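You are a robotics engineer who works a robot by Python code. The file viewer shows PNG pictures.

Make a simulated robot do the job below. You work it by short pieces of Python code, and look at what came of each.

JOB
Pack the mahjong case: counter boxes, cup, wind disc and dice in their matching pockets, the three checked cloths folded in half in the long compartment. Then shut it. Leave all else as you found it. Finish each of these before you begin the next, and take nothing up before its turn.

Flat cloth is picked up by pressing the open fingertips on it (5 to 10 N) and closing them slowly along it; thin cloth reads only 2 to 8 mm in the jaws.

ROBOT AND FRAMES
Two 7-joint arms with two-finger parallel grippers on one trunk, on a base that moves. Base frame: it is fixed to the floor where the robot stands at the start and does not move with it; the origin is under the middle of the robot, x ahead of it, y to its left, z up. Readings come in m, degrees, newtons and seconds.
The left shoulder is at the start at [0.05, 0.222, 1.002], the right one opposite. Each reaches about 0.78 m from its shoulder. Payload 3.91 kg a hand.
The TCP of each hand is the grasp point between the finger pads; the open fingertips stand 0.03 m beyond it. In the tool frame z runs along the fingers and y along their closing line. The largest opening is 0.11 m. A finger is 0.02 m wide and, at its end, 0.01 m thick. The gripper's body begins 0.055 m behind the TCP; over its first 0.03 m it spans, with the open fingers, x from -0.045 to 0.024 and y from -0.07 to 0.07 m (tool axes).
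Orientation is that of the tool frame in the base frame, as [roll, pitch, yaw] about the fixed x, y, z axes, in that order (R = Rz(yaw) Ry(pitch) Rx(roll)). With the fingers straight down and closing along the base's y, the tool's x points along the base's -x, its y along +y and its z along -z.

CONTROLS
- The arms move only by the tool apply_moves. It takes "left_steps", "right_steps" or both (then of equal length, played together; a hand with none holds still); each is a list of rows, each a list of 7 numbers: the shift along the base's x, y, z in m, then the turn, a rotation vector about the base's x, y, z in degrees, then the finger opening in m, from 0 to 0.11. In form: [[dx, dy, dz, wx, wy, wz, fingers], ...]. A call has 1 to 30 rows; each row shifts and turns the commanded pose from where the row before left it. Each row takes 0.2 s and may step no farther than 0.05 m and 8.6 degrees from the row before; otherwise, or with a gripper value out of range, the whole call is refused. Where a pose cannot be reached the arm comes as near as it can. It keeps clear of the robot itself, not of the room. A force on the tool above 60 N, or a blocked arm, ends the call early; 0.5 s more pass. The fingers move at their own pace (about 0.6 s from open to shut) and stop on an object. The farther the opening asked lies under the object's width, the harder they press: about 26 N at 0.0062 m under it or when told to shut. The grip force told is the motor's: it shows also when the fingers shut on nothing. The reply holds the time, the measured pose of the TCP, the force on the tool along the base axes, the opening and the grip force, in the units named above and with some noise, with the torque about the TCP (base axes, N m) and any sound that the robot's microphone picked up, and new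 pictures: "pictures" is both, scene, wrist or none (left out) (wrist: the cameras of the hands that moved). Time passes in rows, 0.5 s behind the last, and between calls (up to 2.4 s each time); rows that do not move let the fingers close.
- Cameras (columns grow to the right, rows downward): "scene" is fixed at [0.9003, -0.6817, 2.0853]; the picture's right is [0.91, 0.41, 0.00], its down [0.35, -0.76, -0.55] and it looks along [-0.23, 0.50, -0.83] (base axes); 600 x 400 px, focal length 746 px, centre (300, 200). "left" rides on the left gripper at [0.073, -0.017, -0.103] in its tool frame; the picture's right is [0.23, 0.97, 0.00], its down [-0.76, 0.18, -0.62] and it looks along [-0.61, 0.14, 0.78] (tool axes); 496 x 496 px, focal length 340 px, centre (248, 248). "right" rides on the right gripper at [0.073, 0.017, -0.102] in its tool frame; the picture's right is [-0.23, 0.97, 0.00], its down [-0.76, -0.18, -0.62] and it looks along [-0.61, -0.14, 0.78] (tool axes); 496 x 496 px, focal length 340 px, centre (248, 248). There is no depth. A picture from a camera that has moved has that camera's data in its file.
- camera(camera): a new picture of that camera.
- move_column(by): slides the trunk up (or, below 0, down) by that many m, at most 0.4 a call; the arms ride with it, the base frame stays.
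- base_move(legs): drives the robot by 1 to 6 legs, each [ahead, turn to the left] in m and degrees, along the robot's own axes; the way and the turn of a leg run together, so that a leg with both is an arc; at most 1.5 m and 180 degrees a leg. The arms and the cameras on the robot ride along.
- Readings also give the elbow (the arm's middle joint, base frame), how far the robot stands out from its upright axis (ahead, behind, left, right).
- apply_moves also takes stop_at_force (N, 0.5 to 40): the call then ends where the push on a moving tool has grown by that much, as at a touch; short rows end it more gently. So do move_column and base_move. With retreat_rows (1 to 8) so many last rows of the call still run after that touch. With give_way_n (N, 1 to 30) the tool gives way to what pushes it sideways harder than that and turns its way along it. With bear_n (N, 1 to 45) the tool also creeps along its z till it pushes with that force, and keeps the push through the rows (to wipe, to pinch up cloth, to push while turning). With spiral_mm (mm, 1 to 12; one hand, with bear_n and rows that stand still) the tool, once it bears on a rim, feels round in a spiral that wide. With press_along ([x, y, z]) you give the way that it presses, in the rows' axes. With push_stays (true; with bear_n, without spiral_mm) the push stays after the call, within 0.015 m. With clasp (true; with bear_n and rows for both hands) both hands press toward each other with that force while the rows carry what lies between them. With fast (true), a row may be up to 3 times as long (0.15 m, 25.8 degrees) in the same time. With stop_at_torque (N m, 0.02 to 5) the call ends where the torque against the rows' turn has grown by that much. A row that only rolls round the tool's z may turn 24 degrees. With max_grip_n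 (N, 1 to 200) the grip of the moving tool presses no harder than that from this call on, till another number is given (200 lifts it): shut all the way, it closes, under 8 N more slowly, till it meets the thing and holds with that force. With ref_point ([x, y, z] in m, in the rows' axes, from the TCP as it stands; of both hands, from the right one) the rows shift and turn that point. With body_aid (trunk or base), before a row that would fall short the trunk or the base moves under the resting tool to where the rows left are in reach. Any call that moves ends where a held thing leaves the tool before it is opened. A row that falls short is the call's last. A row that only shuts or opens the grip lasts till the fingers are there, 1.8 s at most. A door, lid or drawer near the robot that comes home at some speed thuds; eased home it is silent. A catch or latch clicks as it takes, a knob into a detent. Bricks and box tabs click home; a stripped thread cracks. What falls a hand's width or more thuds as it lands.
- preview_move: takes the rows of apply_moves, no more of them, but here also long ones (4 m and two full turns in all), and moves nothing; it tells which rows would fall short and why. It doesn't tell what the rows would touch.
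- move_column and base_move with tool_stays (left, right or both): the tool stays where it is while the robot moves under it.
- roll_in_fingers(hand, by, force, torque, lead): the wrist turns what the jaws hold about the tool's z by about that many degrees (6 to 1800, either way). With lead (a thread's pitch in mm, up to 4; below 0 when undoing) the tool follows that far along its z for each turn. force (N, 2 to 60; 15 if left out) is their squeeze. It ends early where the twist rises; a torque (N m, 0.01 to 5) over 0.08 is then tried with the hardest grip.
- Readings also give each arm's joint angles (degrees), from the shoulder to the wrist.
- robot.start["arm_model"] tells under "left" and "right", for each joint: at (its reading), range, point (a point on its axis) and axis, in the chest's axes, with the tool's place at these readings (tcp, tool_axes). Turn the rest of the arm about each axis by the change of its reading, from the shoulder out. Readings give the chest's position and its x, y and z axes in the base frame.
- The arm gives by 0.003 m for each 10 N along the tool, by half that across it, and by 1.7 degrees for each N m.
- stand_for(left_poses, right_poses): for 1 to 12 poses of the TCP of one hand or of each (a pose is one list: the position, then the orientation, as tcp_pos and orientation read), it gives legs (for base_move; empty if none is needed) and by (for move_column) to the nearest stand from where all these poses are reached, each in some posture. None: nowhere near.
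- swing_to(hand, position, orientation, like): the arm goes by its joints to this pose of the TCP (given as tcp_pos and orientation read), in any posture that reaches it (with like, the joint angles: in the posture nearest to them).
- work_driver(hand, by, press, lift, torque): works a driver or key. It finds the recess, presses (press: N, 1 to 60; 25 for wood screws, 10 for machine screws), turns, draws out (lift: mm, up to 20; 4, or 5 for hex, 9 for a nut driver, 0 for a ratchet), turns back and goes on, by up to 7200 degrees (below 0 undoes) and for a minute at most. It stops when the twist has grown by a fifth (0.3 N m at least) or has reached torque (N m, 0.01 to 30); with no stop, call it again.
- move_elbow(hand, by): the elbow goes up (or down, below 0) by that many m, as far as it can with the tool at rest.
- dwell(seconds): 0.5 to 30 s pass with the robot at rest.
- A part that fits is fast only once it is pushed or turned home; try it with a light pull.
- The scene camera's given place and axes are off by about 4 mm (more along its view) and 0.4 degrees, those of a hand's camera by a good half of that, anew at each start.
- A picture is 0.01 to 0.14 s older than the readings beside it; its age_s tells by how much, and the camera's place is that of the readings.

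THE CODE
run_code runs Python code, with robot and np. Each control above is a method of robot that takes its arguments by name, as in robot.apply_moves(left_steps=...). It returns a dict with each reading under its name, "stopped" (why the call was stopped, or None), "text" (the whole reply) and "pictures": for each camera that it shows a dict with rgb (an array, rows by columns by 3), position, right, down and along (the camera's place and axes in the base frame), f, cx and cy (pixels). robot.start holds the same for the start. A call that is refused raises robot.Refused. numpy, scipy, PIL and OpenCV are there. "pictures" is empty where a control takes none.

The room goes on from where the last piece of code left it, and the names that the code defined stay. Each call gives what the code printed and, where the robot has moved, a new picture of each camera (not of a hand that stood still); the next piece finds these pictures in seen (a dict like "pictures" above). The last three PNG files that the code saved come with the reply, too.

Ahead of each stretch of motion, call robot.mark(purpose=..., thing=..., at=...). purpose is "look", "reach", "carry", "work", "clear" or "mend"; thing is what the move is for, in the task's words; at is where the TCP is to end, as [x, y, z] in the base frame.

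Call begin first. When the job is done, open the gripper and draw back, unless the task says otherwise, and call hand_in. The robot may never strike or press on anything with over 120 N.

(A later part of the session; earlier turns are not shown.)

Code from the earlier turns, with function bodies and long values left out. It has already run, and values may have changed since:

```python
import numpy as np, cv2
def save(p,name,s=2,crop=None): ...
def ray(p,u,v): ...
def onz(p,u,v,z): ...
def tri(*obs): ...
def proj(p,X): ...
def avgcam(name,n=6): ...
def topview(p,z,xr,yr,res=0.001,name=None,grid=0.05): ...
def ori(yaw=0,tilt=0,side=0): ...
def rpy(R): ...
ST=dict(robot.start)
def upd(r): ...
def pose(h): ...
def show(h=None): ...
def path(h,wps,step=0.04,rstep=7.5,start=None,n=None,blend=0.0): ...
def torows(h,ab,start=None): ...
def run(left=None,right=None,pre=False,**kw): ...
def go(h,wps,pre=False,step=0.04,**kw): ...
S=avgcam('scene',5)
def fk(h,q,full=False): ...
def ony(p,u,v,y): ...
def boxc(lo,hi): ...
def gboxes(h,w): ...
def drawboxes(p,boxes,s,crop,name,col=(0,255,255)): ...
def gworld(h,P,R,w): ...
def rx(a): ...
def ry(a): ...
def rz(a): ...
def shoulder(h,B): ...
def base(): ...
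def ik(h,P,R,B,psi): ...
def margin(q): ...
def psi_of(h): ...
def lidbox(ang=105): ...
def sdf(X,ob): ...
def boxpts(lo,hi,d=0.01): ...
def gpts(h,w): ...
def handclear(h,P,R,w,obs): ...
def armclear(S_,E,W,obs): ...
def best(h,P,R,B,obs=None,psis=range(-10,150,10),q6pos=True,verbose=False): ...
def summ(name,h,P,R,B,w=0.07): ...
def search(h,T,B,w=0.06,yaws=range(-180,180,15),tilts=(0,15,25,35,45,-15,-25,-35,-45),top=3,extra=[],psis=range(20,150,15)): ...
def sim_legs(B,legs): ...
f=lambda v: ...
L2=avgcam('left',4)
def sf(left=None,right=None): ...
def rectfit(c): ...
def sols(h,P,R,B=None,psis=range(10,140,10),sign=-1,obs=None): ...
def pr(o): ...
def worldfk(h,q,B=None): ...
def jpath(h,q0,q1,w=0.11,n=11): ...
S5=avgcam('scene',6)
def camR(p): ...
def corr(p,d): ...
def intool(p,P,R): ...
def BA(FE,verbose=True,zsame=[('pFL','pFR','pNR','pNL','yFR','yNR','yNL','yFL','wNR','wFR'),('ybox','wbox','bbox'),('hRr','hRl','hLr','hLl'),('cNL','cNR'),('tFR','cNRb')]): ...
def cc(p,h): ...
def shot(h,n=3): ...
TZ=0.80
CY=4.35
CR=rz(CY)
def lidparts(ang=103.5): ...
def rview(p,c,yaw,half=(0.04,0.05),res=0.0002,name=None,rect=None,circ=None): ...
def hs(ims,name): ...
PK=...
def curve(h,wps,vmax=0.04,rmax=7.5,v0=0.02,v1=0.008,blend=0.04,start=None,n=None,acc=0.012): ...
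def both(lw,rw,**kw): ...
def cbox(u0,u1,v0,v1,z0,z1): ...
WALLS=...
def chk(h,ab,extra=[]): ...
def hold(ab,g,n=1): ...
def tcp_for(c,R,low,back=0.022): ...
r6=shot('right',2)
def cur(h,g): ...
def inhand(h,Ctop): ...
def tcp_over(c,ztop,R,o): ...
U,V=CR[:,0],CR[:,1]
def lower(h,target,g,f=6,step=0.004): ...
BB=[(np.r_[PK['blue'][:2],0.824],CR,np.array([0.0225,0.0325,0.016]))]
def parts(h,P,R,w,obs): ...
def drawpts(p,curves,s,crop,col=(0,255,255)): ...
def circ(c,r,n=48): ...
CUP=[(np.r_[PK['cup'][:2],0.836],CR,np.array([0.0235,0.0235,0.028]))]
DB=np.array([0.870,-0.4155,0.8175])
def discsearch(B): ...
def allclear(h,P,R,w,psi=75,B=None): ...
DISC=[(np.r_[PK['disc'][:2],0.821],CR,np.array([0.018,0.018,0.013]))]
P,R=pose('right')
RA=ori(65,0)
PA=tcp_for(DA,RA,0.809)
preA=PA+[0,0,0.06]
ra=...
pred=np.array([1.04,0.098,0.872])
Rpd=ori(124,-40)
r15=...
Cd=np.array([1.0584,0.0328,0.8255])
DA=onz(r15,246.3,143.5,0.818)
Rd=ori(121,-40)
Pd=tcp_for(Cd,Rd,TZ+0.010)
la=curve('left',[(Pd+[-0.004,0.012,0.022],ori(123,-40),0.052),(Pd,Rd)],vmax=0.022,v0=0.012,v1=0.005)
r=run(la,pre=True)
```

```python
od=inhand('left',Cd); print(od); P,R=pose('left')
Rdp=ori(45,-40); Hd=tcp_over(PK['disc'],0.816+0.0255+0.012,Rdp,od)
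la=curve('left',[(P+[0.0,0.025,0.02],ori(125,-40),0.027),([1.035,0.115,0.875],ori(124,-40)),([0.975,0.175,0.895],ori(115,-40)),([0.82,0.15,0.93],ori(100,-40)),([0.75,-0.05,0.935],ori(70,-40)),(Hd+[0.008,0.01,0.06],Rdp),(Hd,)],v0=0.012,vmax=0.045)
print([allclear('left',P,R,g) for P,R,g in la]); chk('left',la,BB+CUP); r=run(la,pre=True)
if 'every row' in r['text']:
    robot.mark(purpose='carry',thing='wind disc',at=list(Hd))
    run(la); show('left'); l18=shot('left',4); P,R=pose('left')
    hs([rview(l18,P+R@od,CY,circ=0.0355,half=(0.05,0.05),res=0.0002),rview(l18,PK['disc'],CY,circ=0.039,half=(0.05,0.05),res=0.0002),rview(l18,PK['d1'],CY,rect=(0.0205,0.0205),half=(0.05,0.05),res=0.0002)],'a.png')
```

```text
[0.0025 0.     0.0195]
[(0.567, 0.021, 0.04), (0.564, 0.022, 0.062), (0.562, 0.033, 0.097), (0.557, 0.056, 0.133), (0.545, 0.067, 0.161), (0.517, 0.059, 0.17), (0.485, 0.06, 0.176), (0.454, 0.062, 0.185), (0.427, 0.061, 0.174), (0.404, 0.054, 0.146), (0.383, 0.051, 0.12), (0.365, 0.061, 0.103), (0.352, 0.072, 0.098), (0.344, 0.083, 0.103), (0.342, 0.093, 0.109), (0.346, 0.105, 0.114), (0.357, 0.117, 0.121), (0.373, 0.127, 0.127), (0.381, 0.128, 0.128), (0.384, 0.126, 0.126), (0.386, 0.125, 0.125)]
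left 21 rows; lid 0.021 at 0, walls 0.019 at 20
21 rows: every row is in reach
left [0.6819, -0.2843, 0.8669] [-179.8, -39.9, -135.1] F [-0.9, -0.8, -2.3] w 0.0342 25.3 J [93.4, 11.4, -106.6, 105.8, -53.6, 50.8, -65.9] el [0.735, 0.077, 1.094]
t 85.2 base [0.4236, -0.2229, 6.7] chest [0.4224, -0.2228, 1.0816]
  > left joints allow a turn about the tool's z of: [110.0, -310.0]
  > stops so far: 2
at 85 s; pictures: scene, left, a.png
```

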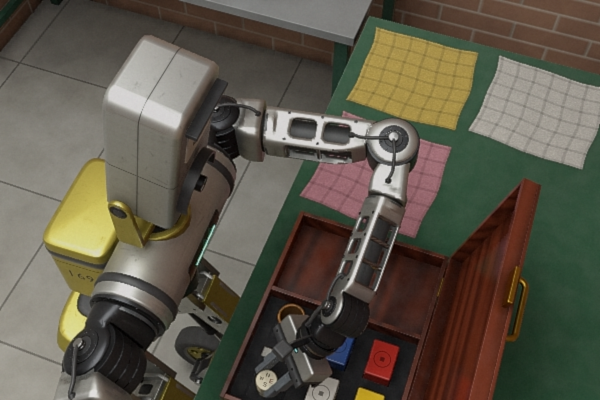

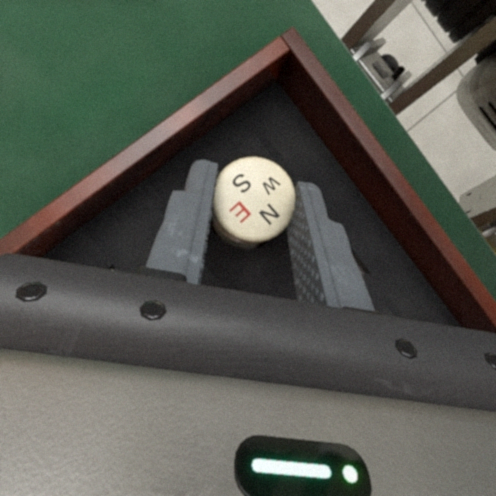

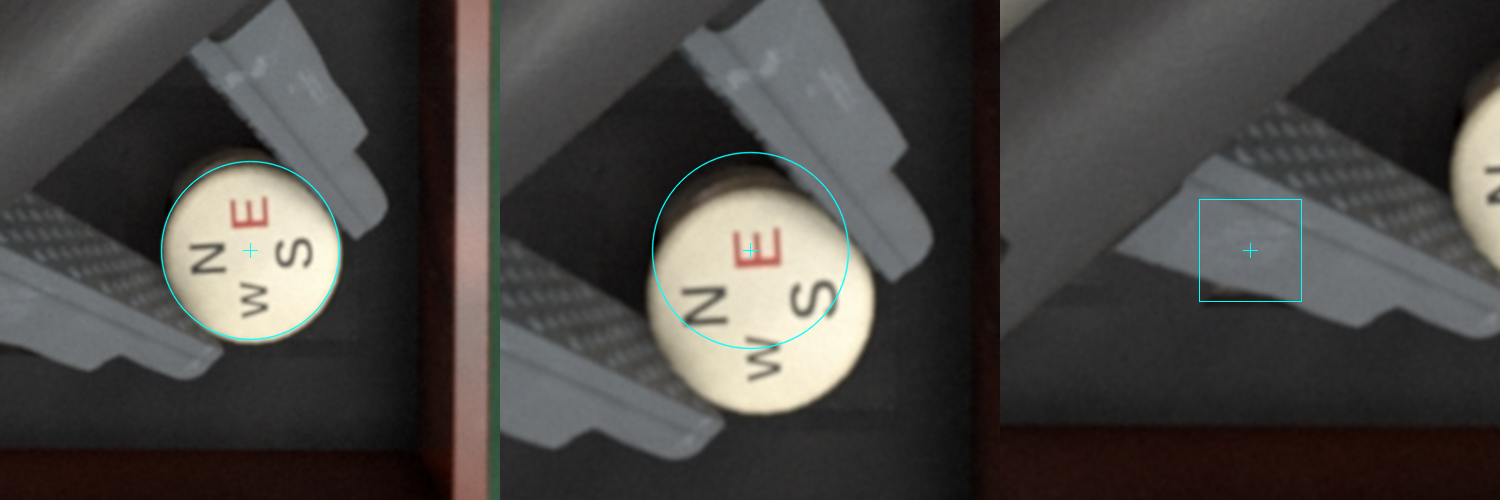

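```python
Dd=tcp_over(PK['disc']-0.0002*V,0.808+0.0255-0.0015,Rdp,od)
robot.mark(purpose='carry',thing='wind disc',at=list(Dd))
lower('left',Dd,0.027)
P,R=pose('left'); print('disc bottom',P+R@od-[0,0,0.0255])
```

```text
left [0.6833, -0.2832, 0.8466] [-179.8, -39.9, -135.1] F [-1.0, 0.1, 1.8] w 0.0342 25.1 J [91.1, 11.1, -108.2, 104.5, -55.2, 49.8, -67.3] el [0.736, 0.076, 1.081]
t 86.7 base [0.4236, -0.2229, 6.7] chest [0.4223, -0.2228, 1.0817]
  > left joints allow a turn about the tool's z of: [110.0, -310.0]
  > stops so far: 2
disc bottom [ 0.6731 -0.2934  0.8078]
at 87 s; pictures: scene, left
```

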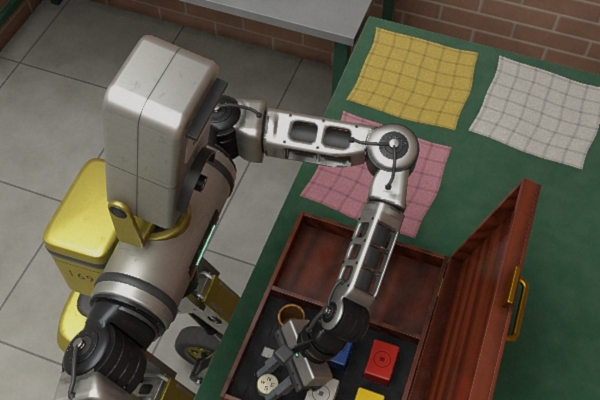

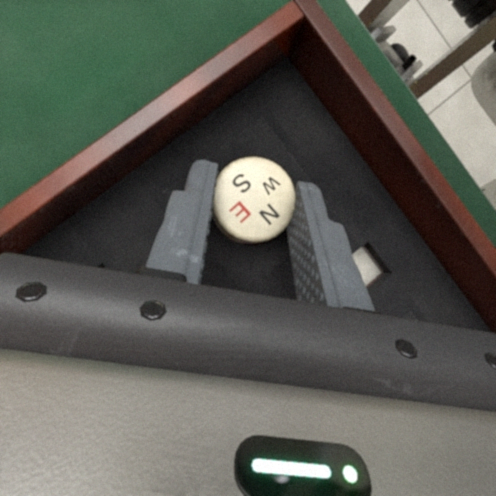

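```python
P,R=pose('left')
RA=ori(66.5,0); PA=tcp_for(DA,RA,0.809)
parkL=np.array([0.75,0.03,0.965])
la=[(P+[0,0,0.0005],R,0.043)]*3+curve('left',[(P+[0.008,0.008,0.065],R,0.043),([0.73,-0.15,0.95],ori(65,-22)),(parkL,ori(92,0))],start=(P,R,0.043),v0=0.012,vmax=0.045)
ra=cur('right',0.035)*7+curve('right',[(PA+[0,0,0.03],RA,0.035),(PA,)],vmax=0.02,v0=0.012,v1=0.005)
chk('left',la,BB+CUP); r=run(la,ra,pre=True)
if 'every row' in r['text']:
    robot.mark(purpose='reach',thing='dice',at=list(PA))
    run(la,ra); show()
    r16=shot('right',2); S7=shot('scene',4); save(S7,'s.png',5,(220,270,460,400))
    hs([rview(r16,DA,66.5,rect=(0.018,0.018),half=(0.03,0.04),res=0.00015)],'a.png')
```

```text
left 15 rows; lid 0.101 at 14, walls 0.010 at 0
15 rows: every row is in reach
left [0.7498, 0.0305, 0.9646] [179.9, 0.0, -88.1] F [-0.7, -1.0, 0.8] w 0.0432 0.1 J [132.9, 53.4, -124.8, 123.4, -68.6, 78.7, -34.5] el [0.567, 0.248, 1.204]
right [0.7733, -0.4565, 0.8387] [180.0, -0.1, -113.7] F [-0.4, -1.2, 2.1] w 0.0354 0.0 J [108.3, 70.9, -122.8, 130.5, 84.4, -74.6, -1.1] el [0.639, -0.699, 1.108]
t 90.4 base [0.4236, -0.2229, 6.7] chest [0.4223, -0.2229, 1.0826]
  > left joints allow a turn about the tool's z of: [140.0, -210.0]
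  > right joints allow a turn about the tool's z of: [170.0, -170.0]
  > stops so far: 2
at 90 s; pictures: scene, right, left, s.png, a.png
```

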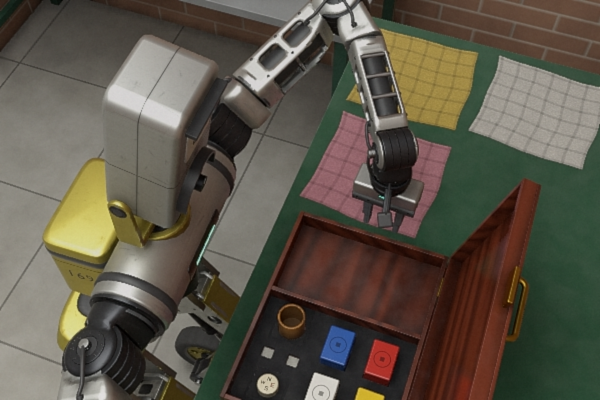

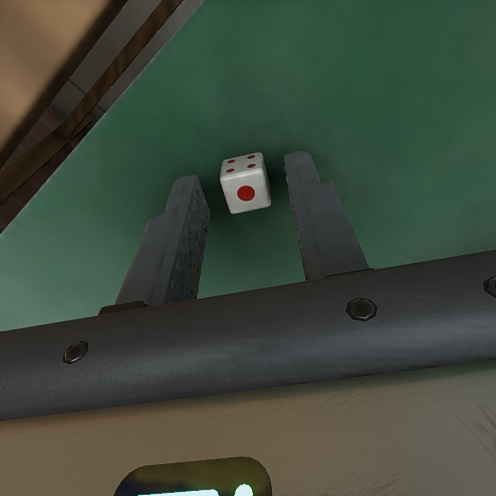

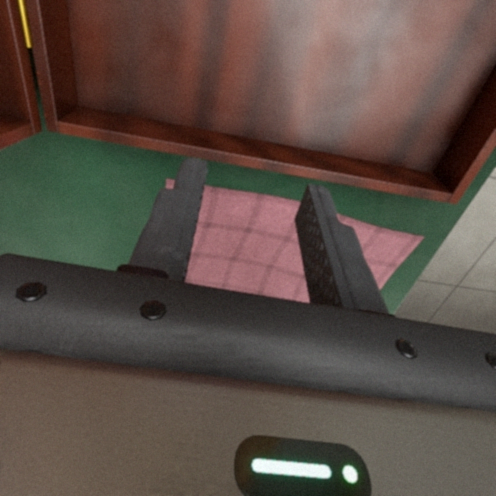

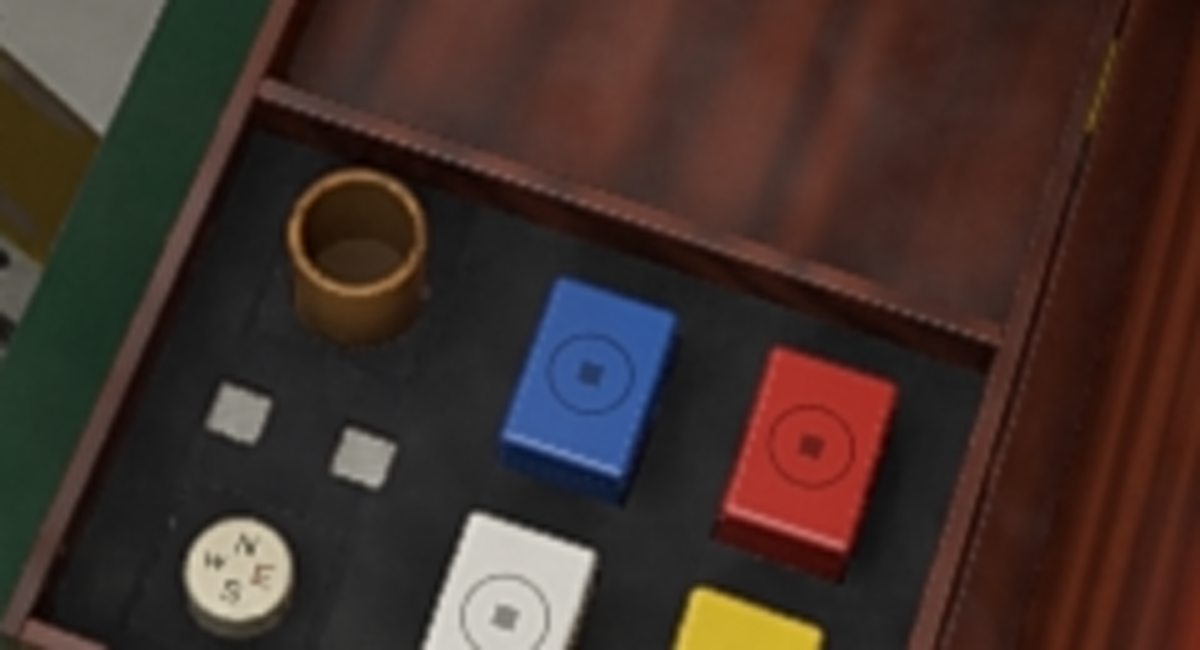

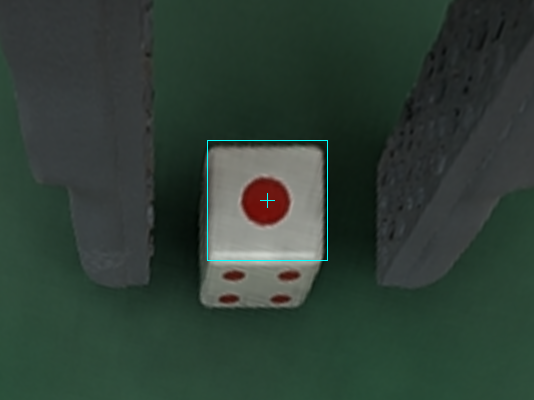

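```python
run(right=cur('right',0.0125)); show('right')
oA=inhand('right',DA); print(oA); P,R=pose('right')
R9=ori(94.35,0); HA=tcp_over(PK['d1'],0.816+0.018+0.014,R9,oA)
ra=curve('right',[(P+[-0.005,0.01,0.075],RA,0.0125),(HA+[0.004,-0.01,0.045],R9),(HA,)],v0=0.012,vmax=0.045)
chk('right',ra,BB+CUP+DISC); r=run(right=ra,pre=True)
if 'every row' in r['text'] and ST['right_grip_width']>0.014:
    robot.mark(purpose='carry',thing='dice',at=list(HA))
    run(right=ra); show('right'); r17=shot('right',3); P,R=pose('right'); save(r17,'r.png',6,(170,100,330,260))
    hs([rview(r17,P+R@oA,94.35,rect=(0.018,0.018),half=(0.025,0.025),res=0.0001),rview(r17,PK['d1'],94.35,rect=(0.0205,0.0205),half=(0.025,0.025),res=0.0001),rview(r17,PK['d2'],94.35,rect=(0.0205,0.0205),half=(0.025,0.025),res=0.0001)],'a.png')
```

```text
right [0.7734, -0.4564, 0.8387] [180.0, -0.1, -113.7] F [-0.3, -1.2, 2.0] w 0.0171 15.9 J [108.3, 70.9, -122.8, 130.5, 84.4, -74.6, -1.1] el [0.639, -0.699, 1.108]
t 91.5 base [0.4236, -0.2229, 6.7] chest [0.4223, -0.2228, 1.0826]
  > right joints allow a turn about the tool's z of: [170.0, -170.0]
  > stops so far: 2
[0.0004 0.     0.0207]
right 11 rows; lid 0.143 at 3, walls 0.014 at 10
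11 rows: every row is in reach
right [0.6434, -0.2348, 0.8687] [-179.8, 0.0, -85.6] F [-0.1, -2.5, 0.8] w 0.0171 15.4 J [107.7, 14.9, -108.7, 137.3, 91.7, -68.2, 31.4] el [0.783, -0.464, 1.165]
t 94.2 base [0.4236, -0.2229, 6.7] chest [0.4223, -0.2228, 1.0825]
  > right joints allow a turn about the tool's z of: [140.0, -200.0]
  > stops so far: 2
at 94 s; pictures: scene, right, r.png, a.png
```

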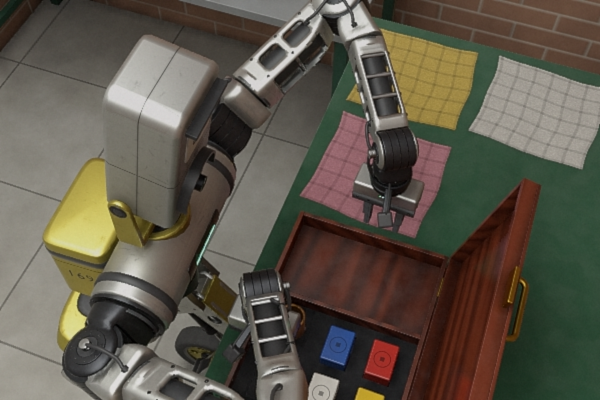

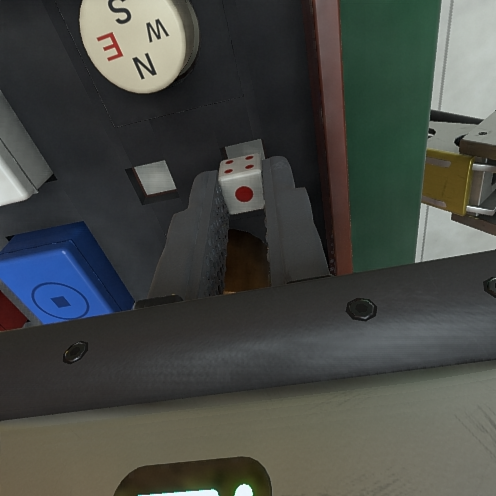

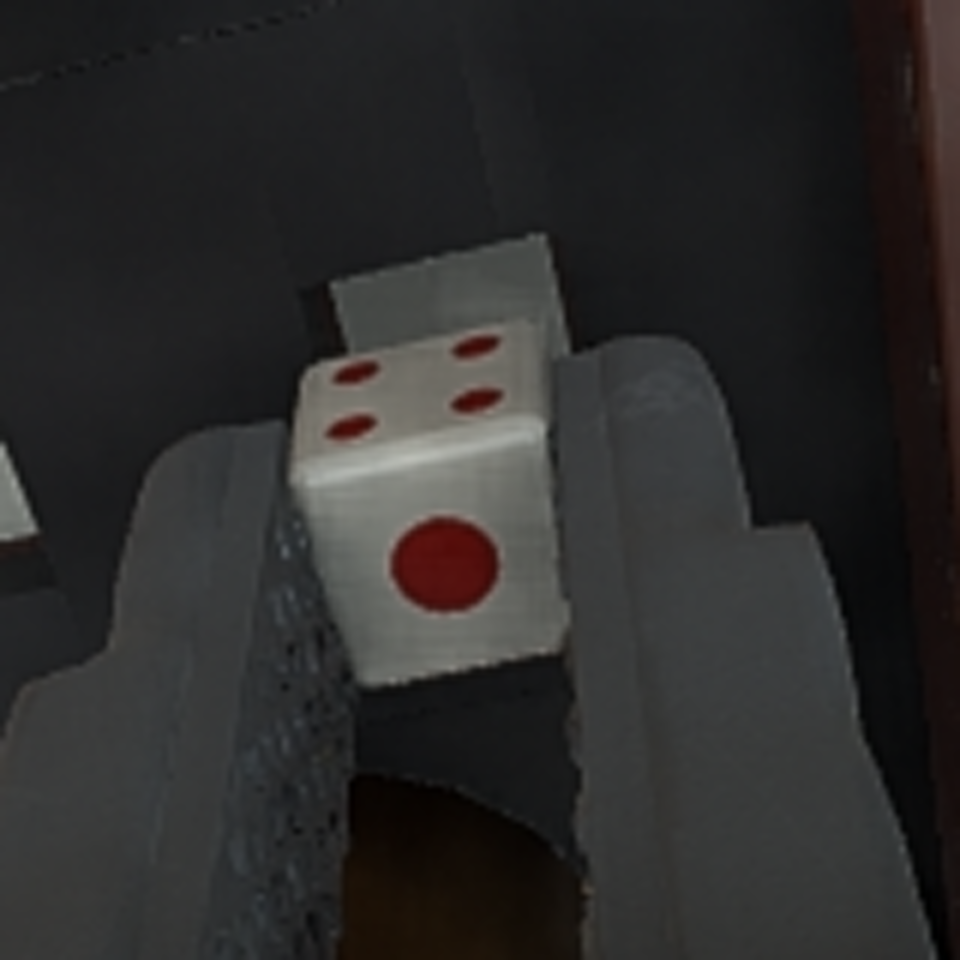

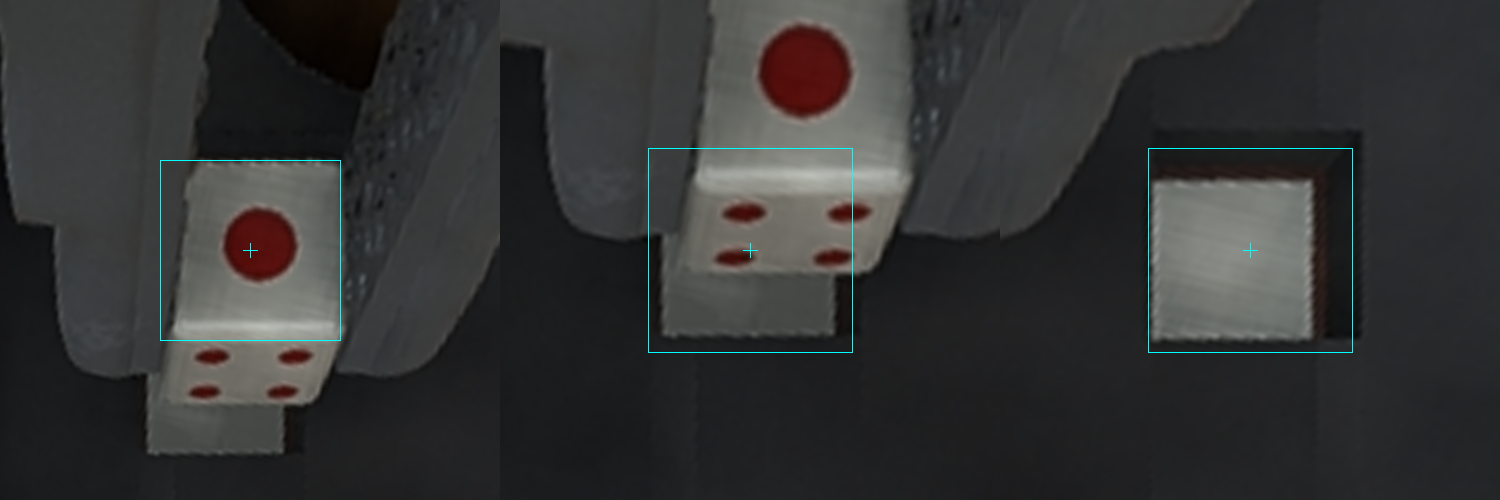

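```python
PK['d1']=PK['d1']+0.001*V; PK['d2']=PK['d2']+0.001*V
D1=tcp_over(PK['d1'],0.808+0.018-0.001,R9,oA)
robot.mark(purpose='carry',thing='dice',at=list(D1))
lower('right',D1,0.0125)
P,R=pose('right'); print('die bottom',P+R@oA-[0,0,0.018]); r18=shot('right',2); save(r18,'r.png',6,(170,100,330,260))
```

```text
STOPPED stopped in row 6 (right hand): the force on the tool changed by as much as was asked; the commanded pose now lies on the row's line, as far along as the tool got
right [0.6434, -0.2333, 0.8464] [-179.8, 0.0, -85.6] F [-0.3, -2.0, 2.8] w 0.0171 15.7 J [104.9, 13.4, -112.1, 136.3, 86.7, -67.0, 33.1] el [0.787, -0.455, 1.151]
t 96.2 base [0.4236, -0.2229, 6.7] chest [0.4223, -0.2228, 1.0825]
  > right joints allow a turn about the tool's z of: [140.0, -200.0]
  > stops so far: 2
  > stopped in row 6 (right hand): the force on the tool changed by as much as was asked; the commanded pose now lies on the row's line, as far along as the tool got
die bottom [ 0.6435 -0.2337  0.8077]
at 96 s; pictures: scene, right, r.png
```

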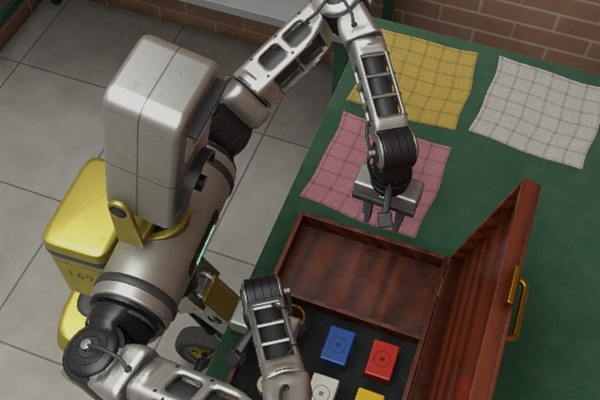

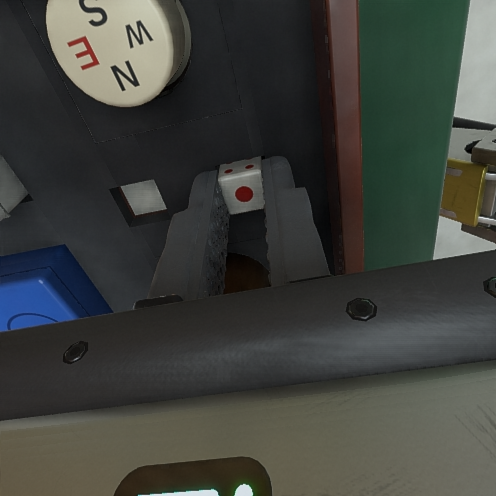

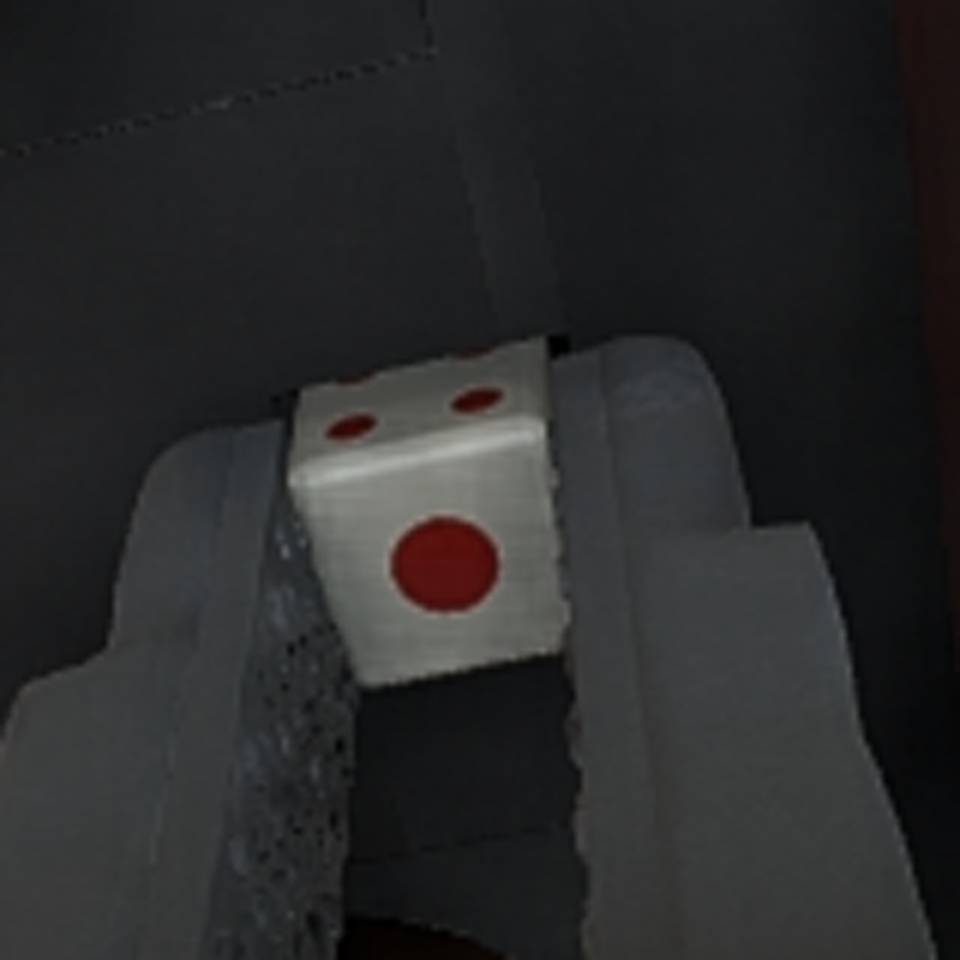

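```python
DB=onz(r6,323,49.5,0.818); print(DB)
P,R=pose('right'); RB=ori(60,0); PB=tcp_for(DB,RB,0.809)
ra=[(P+[0,0,0.0005],R,0.025)]*2+curve('right',[(P+[0.002,-0.002,0.06],R,0.025),([0.78,-0.37,0.915],ori(70,0),0.035),(PB+[0,0,0.055],RB),(PB,)],start=(P,R,0.025),v0=0.012,vmax=0.045,v1=0.005)
chk('right',ra,BB+CUP+DISC); r=run(right=ra,pre=True)
if 'every row' in r['text']:
    robot.mark(purpose='reach',thing='dice',at=list(PB))
    run(right=ra); show('right'); r19=shot('right',2)
    hs([rview(r19,DB,60,rect=(0.018,0.018),half=(0.03,0.04),res=0.00015)],'a.png')
```

```text
[ 0.8701 -0.4162  0.818 ]
right 14 rows; lid 0.058 at 13, walls 0.007 at 0
14 rows: every row is in reach
right [0.8705, -0.4165, 0.839] [179.7, 0.1, -119.7] F [0.4, -2.2, 1.3] w 0.0351 0.0 J [104.1, 52.7, -118.3, 107.6, 93.5, -71.3, -1.5] el [0.713, -0.641, 1.12]
t 99.6 base [0.4236, -0.2229, 6.7] chest [0.4223, -0.2228, 1.082]
  > right joints allow a turn about the tool's z of: [170.0, -170.0]
  > stops so far: 2
at 100 s; pictures: scene, right, a.png
```

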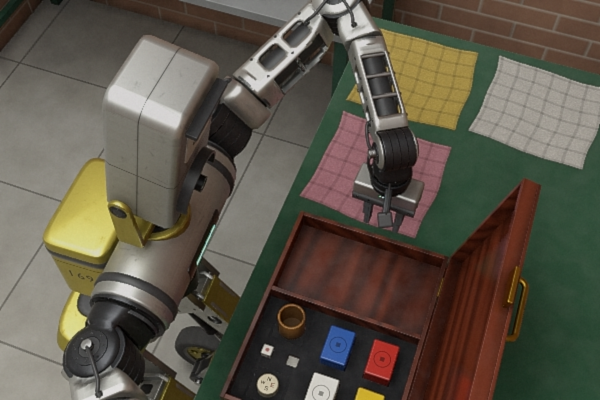

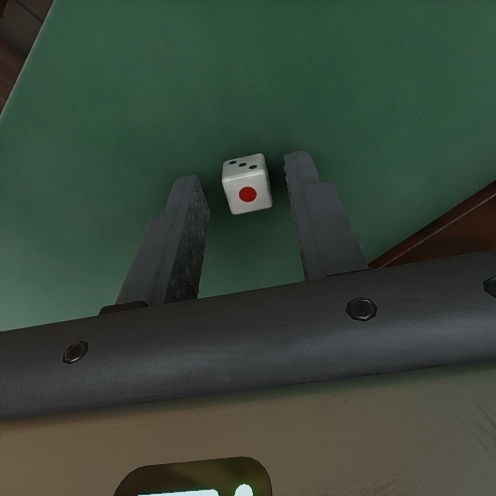

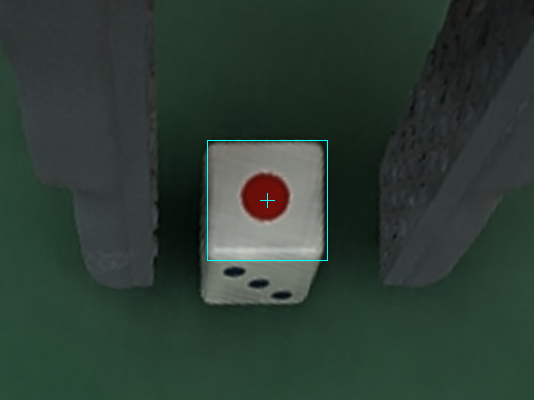

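```python
run(right=cur('right',0.0125)); show('right')
oB=inhand('right',DB); print(oB); P,R=pose('right')
HB=tcp_over(PK['d2'],0.816+0.018+0.012,R9,oB)
ra=curve('right',[(P+[-0.012,0.005,0.075],RB,0.0125),(HB+[0.006,-0.008,0.045],R9),(HB,)],v0=0.012,vmax=0.045)
chk('right',ra,BB+CUP+DISC); r=run(right=ra,pre=True)
if 'every row' in r['text'] and ST['right_grip_width']>0.014:
    robot.mark(purpose='carry',thing='dice',at=list(HB))
    run(right=ra); show('right'); r20=shot('right',3); P,R=pose('right')
    hs([rview(r20,P+R@oB,94.35,rect=(0.018,0.018),half=(0.025,0.025),res=0.0001),rview(r20,PK['d2'],94.35,rect=(0.021,0.021),half=(0.025,0.025),res=0.0001)],'a.png'); print(P+R@oB,PK['d2'])
```

```text
right [0.8705, -0.4166, 0.8387] [179.7, 0.1, -120.2] F [-0.1, -2.1, 1.3] w 0.0171 15.7 J [104.1, 52.8, -118.3, 107.7, 93.4, -71.2, -1.0] el [0.713, -0.641, 1.12]
t 100.7 base [0.4236, -0.2229, 6.7] chest [0.4223, -0.2228, 1.082]
  > right joints allow a turn about the tool's z of: [170.0, -170.0]
  > stops so far: 2
[-0.0001  0.      0.0207]
right 11 rows; lid 0.061 at 0, walls 0.025 at 10
11 rows: every row is in reach
right [0.6902, -0.2294, 0.8668] [-180.0, -0.1, -85.4] F [2.0, -1.7, 1.3] w 0.0171 15.4 J [106.0, 18.9, -109.3, 129.7, 93.1, -69.9, 19.7] el [0.783, -0.484, 1.155]
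t 103.3 base [0.4236, -0.2229, 6.7] chest [0.4223, -0.2227, 1.0825]
  > right joints allow a turn about the tool's z of: [150.0, -190.0]
  > stops so far: 2
[ 0.6902 -0.2293  0.8461] [ 0.6913 -0.23    0.816 ]
at 103 s; pictures: scene, right, a.png
```

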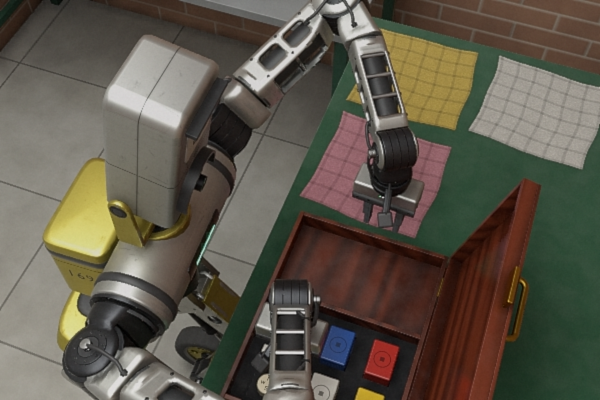

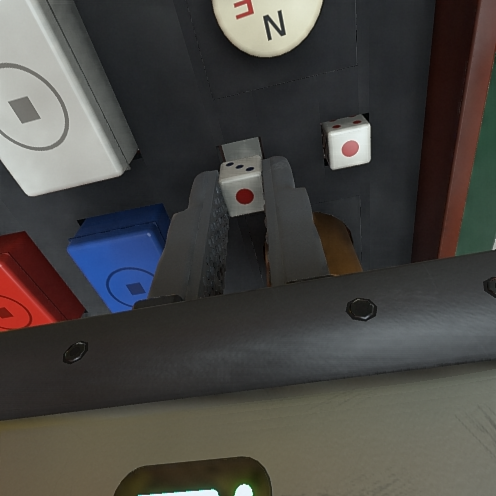

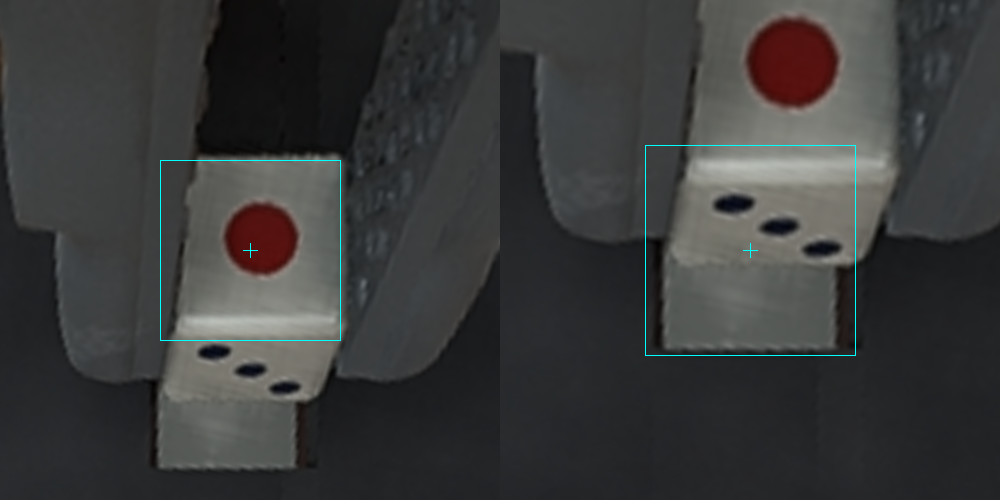

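```python
D2=tcp_over(PK['d2']-0.0002*U-0.0006*V,0.808+0.018-0.001,R9,oB)
robot.mark(purpose='carry',thing='dice',at=list(D2))
lower('right',D2,0.0125)
P,R=pose('right'); print('die bottom',P+R@oB-[0,0,0.018])
s=shot('scene',4)
CO=np.array([0.582,0.0487,0])
def cw(u,v,z): return CO+CR@np.array([u,v,z])
def tocase(X): return CR.T@(np.array(X)-CO)
hs([rview(cc(S5,'scene'),cw(0.15,-0.09,0.8413),CY,half=(0.17,0.11),res=0.0004,rect=(0.284,0.168)),rview(cc(L2,'left'),cw(0.15,-0.09,0.8413),CY,half=(0.17,0.11),res=0.0004,rect=(0.284,0.168)),rview(cc(L2,'left'),cw(0.15,-0.09,0.808),CY,half=(0.17,0.11),res=0.0004,rect=(0.284,0.168))],'a.png')
topview(cc(S,'scene'),0.801,(0.48,1.10),(0.05,0.72),0.0006,'t.png',0.05)
```

```text
right [0.692, -0.2316, 0.8462] [-180.0, -0.1, -85.4] F [0.8, -2.5, 2.4] w 0.0171 15.7 J [103.5, 18.6, -111.9, 129.2, 89.1, -68.6, 20.3] el [0.786, -0.482, 1.142]
t 104.9 base [0.4236, -0.2229, 6.7] chest [0.4223, -0.2228, 1.0825]
  > right joints allow a turn about the tool's z of: [150.0, -190.0]
  > stops so far: 2
die bottom [ 0.692  -0.2315  0.8075]
at 105 s; pictures: scene, right, a.png, t.png
```

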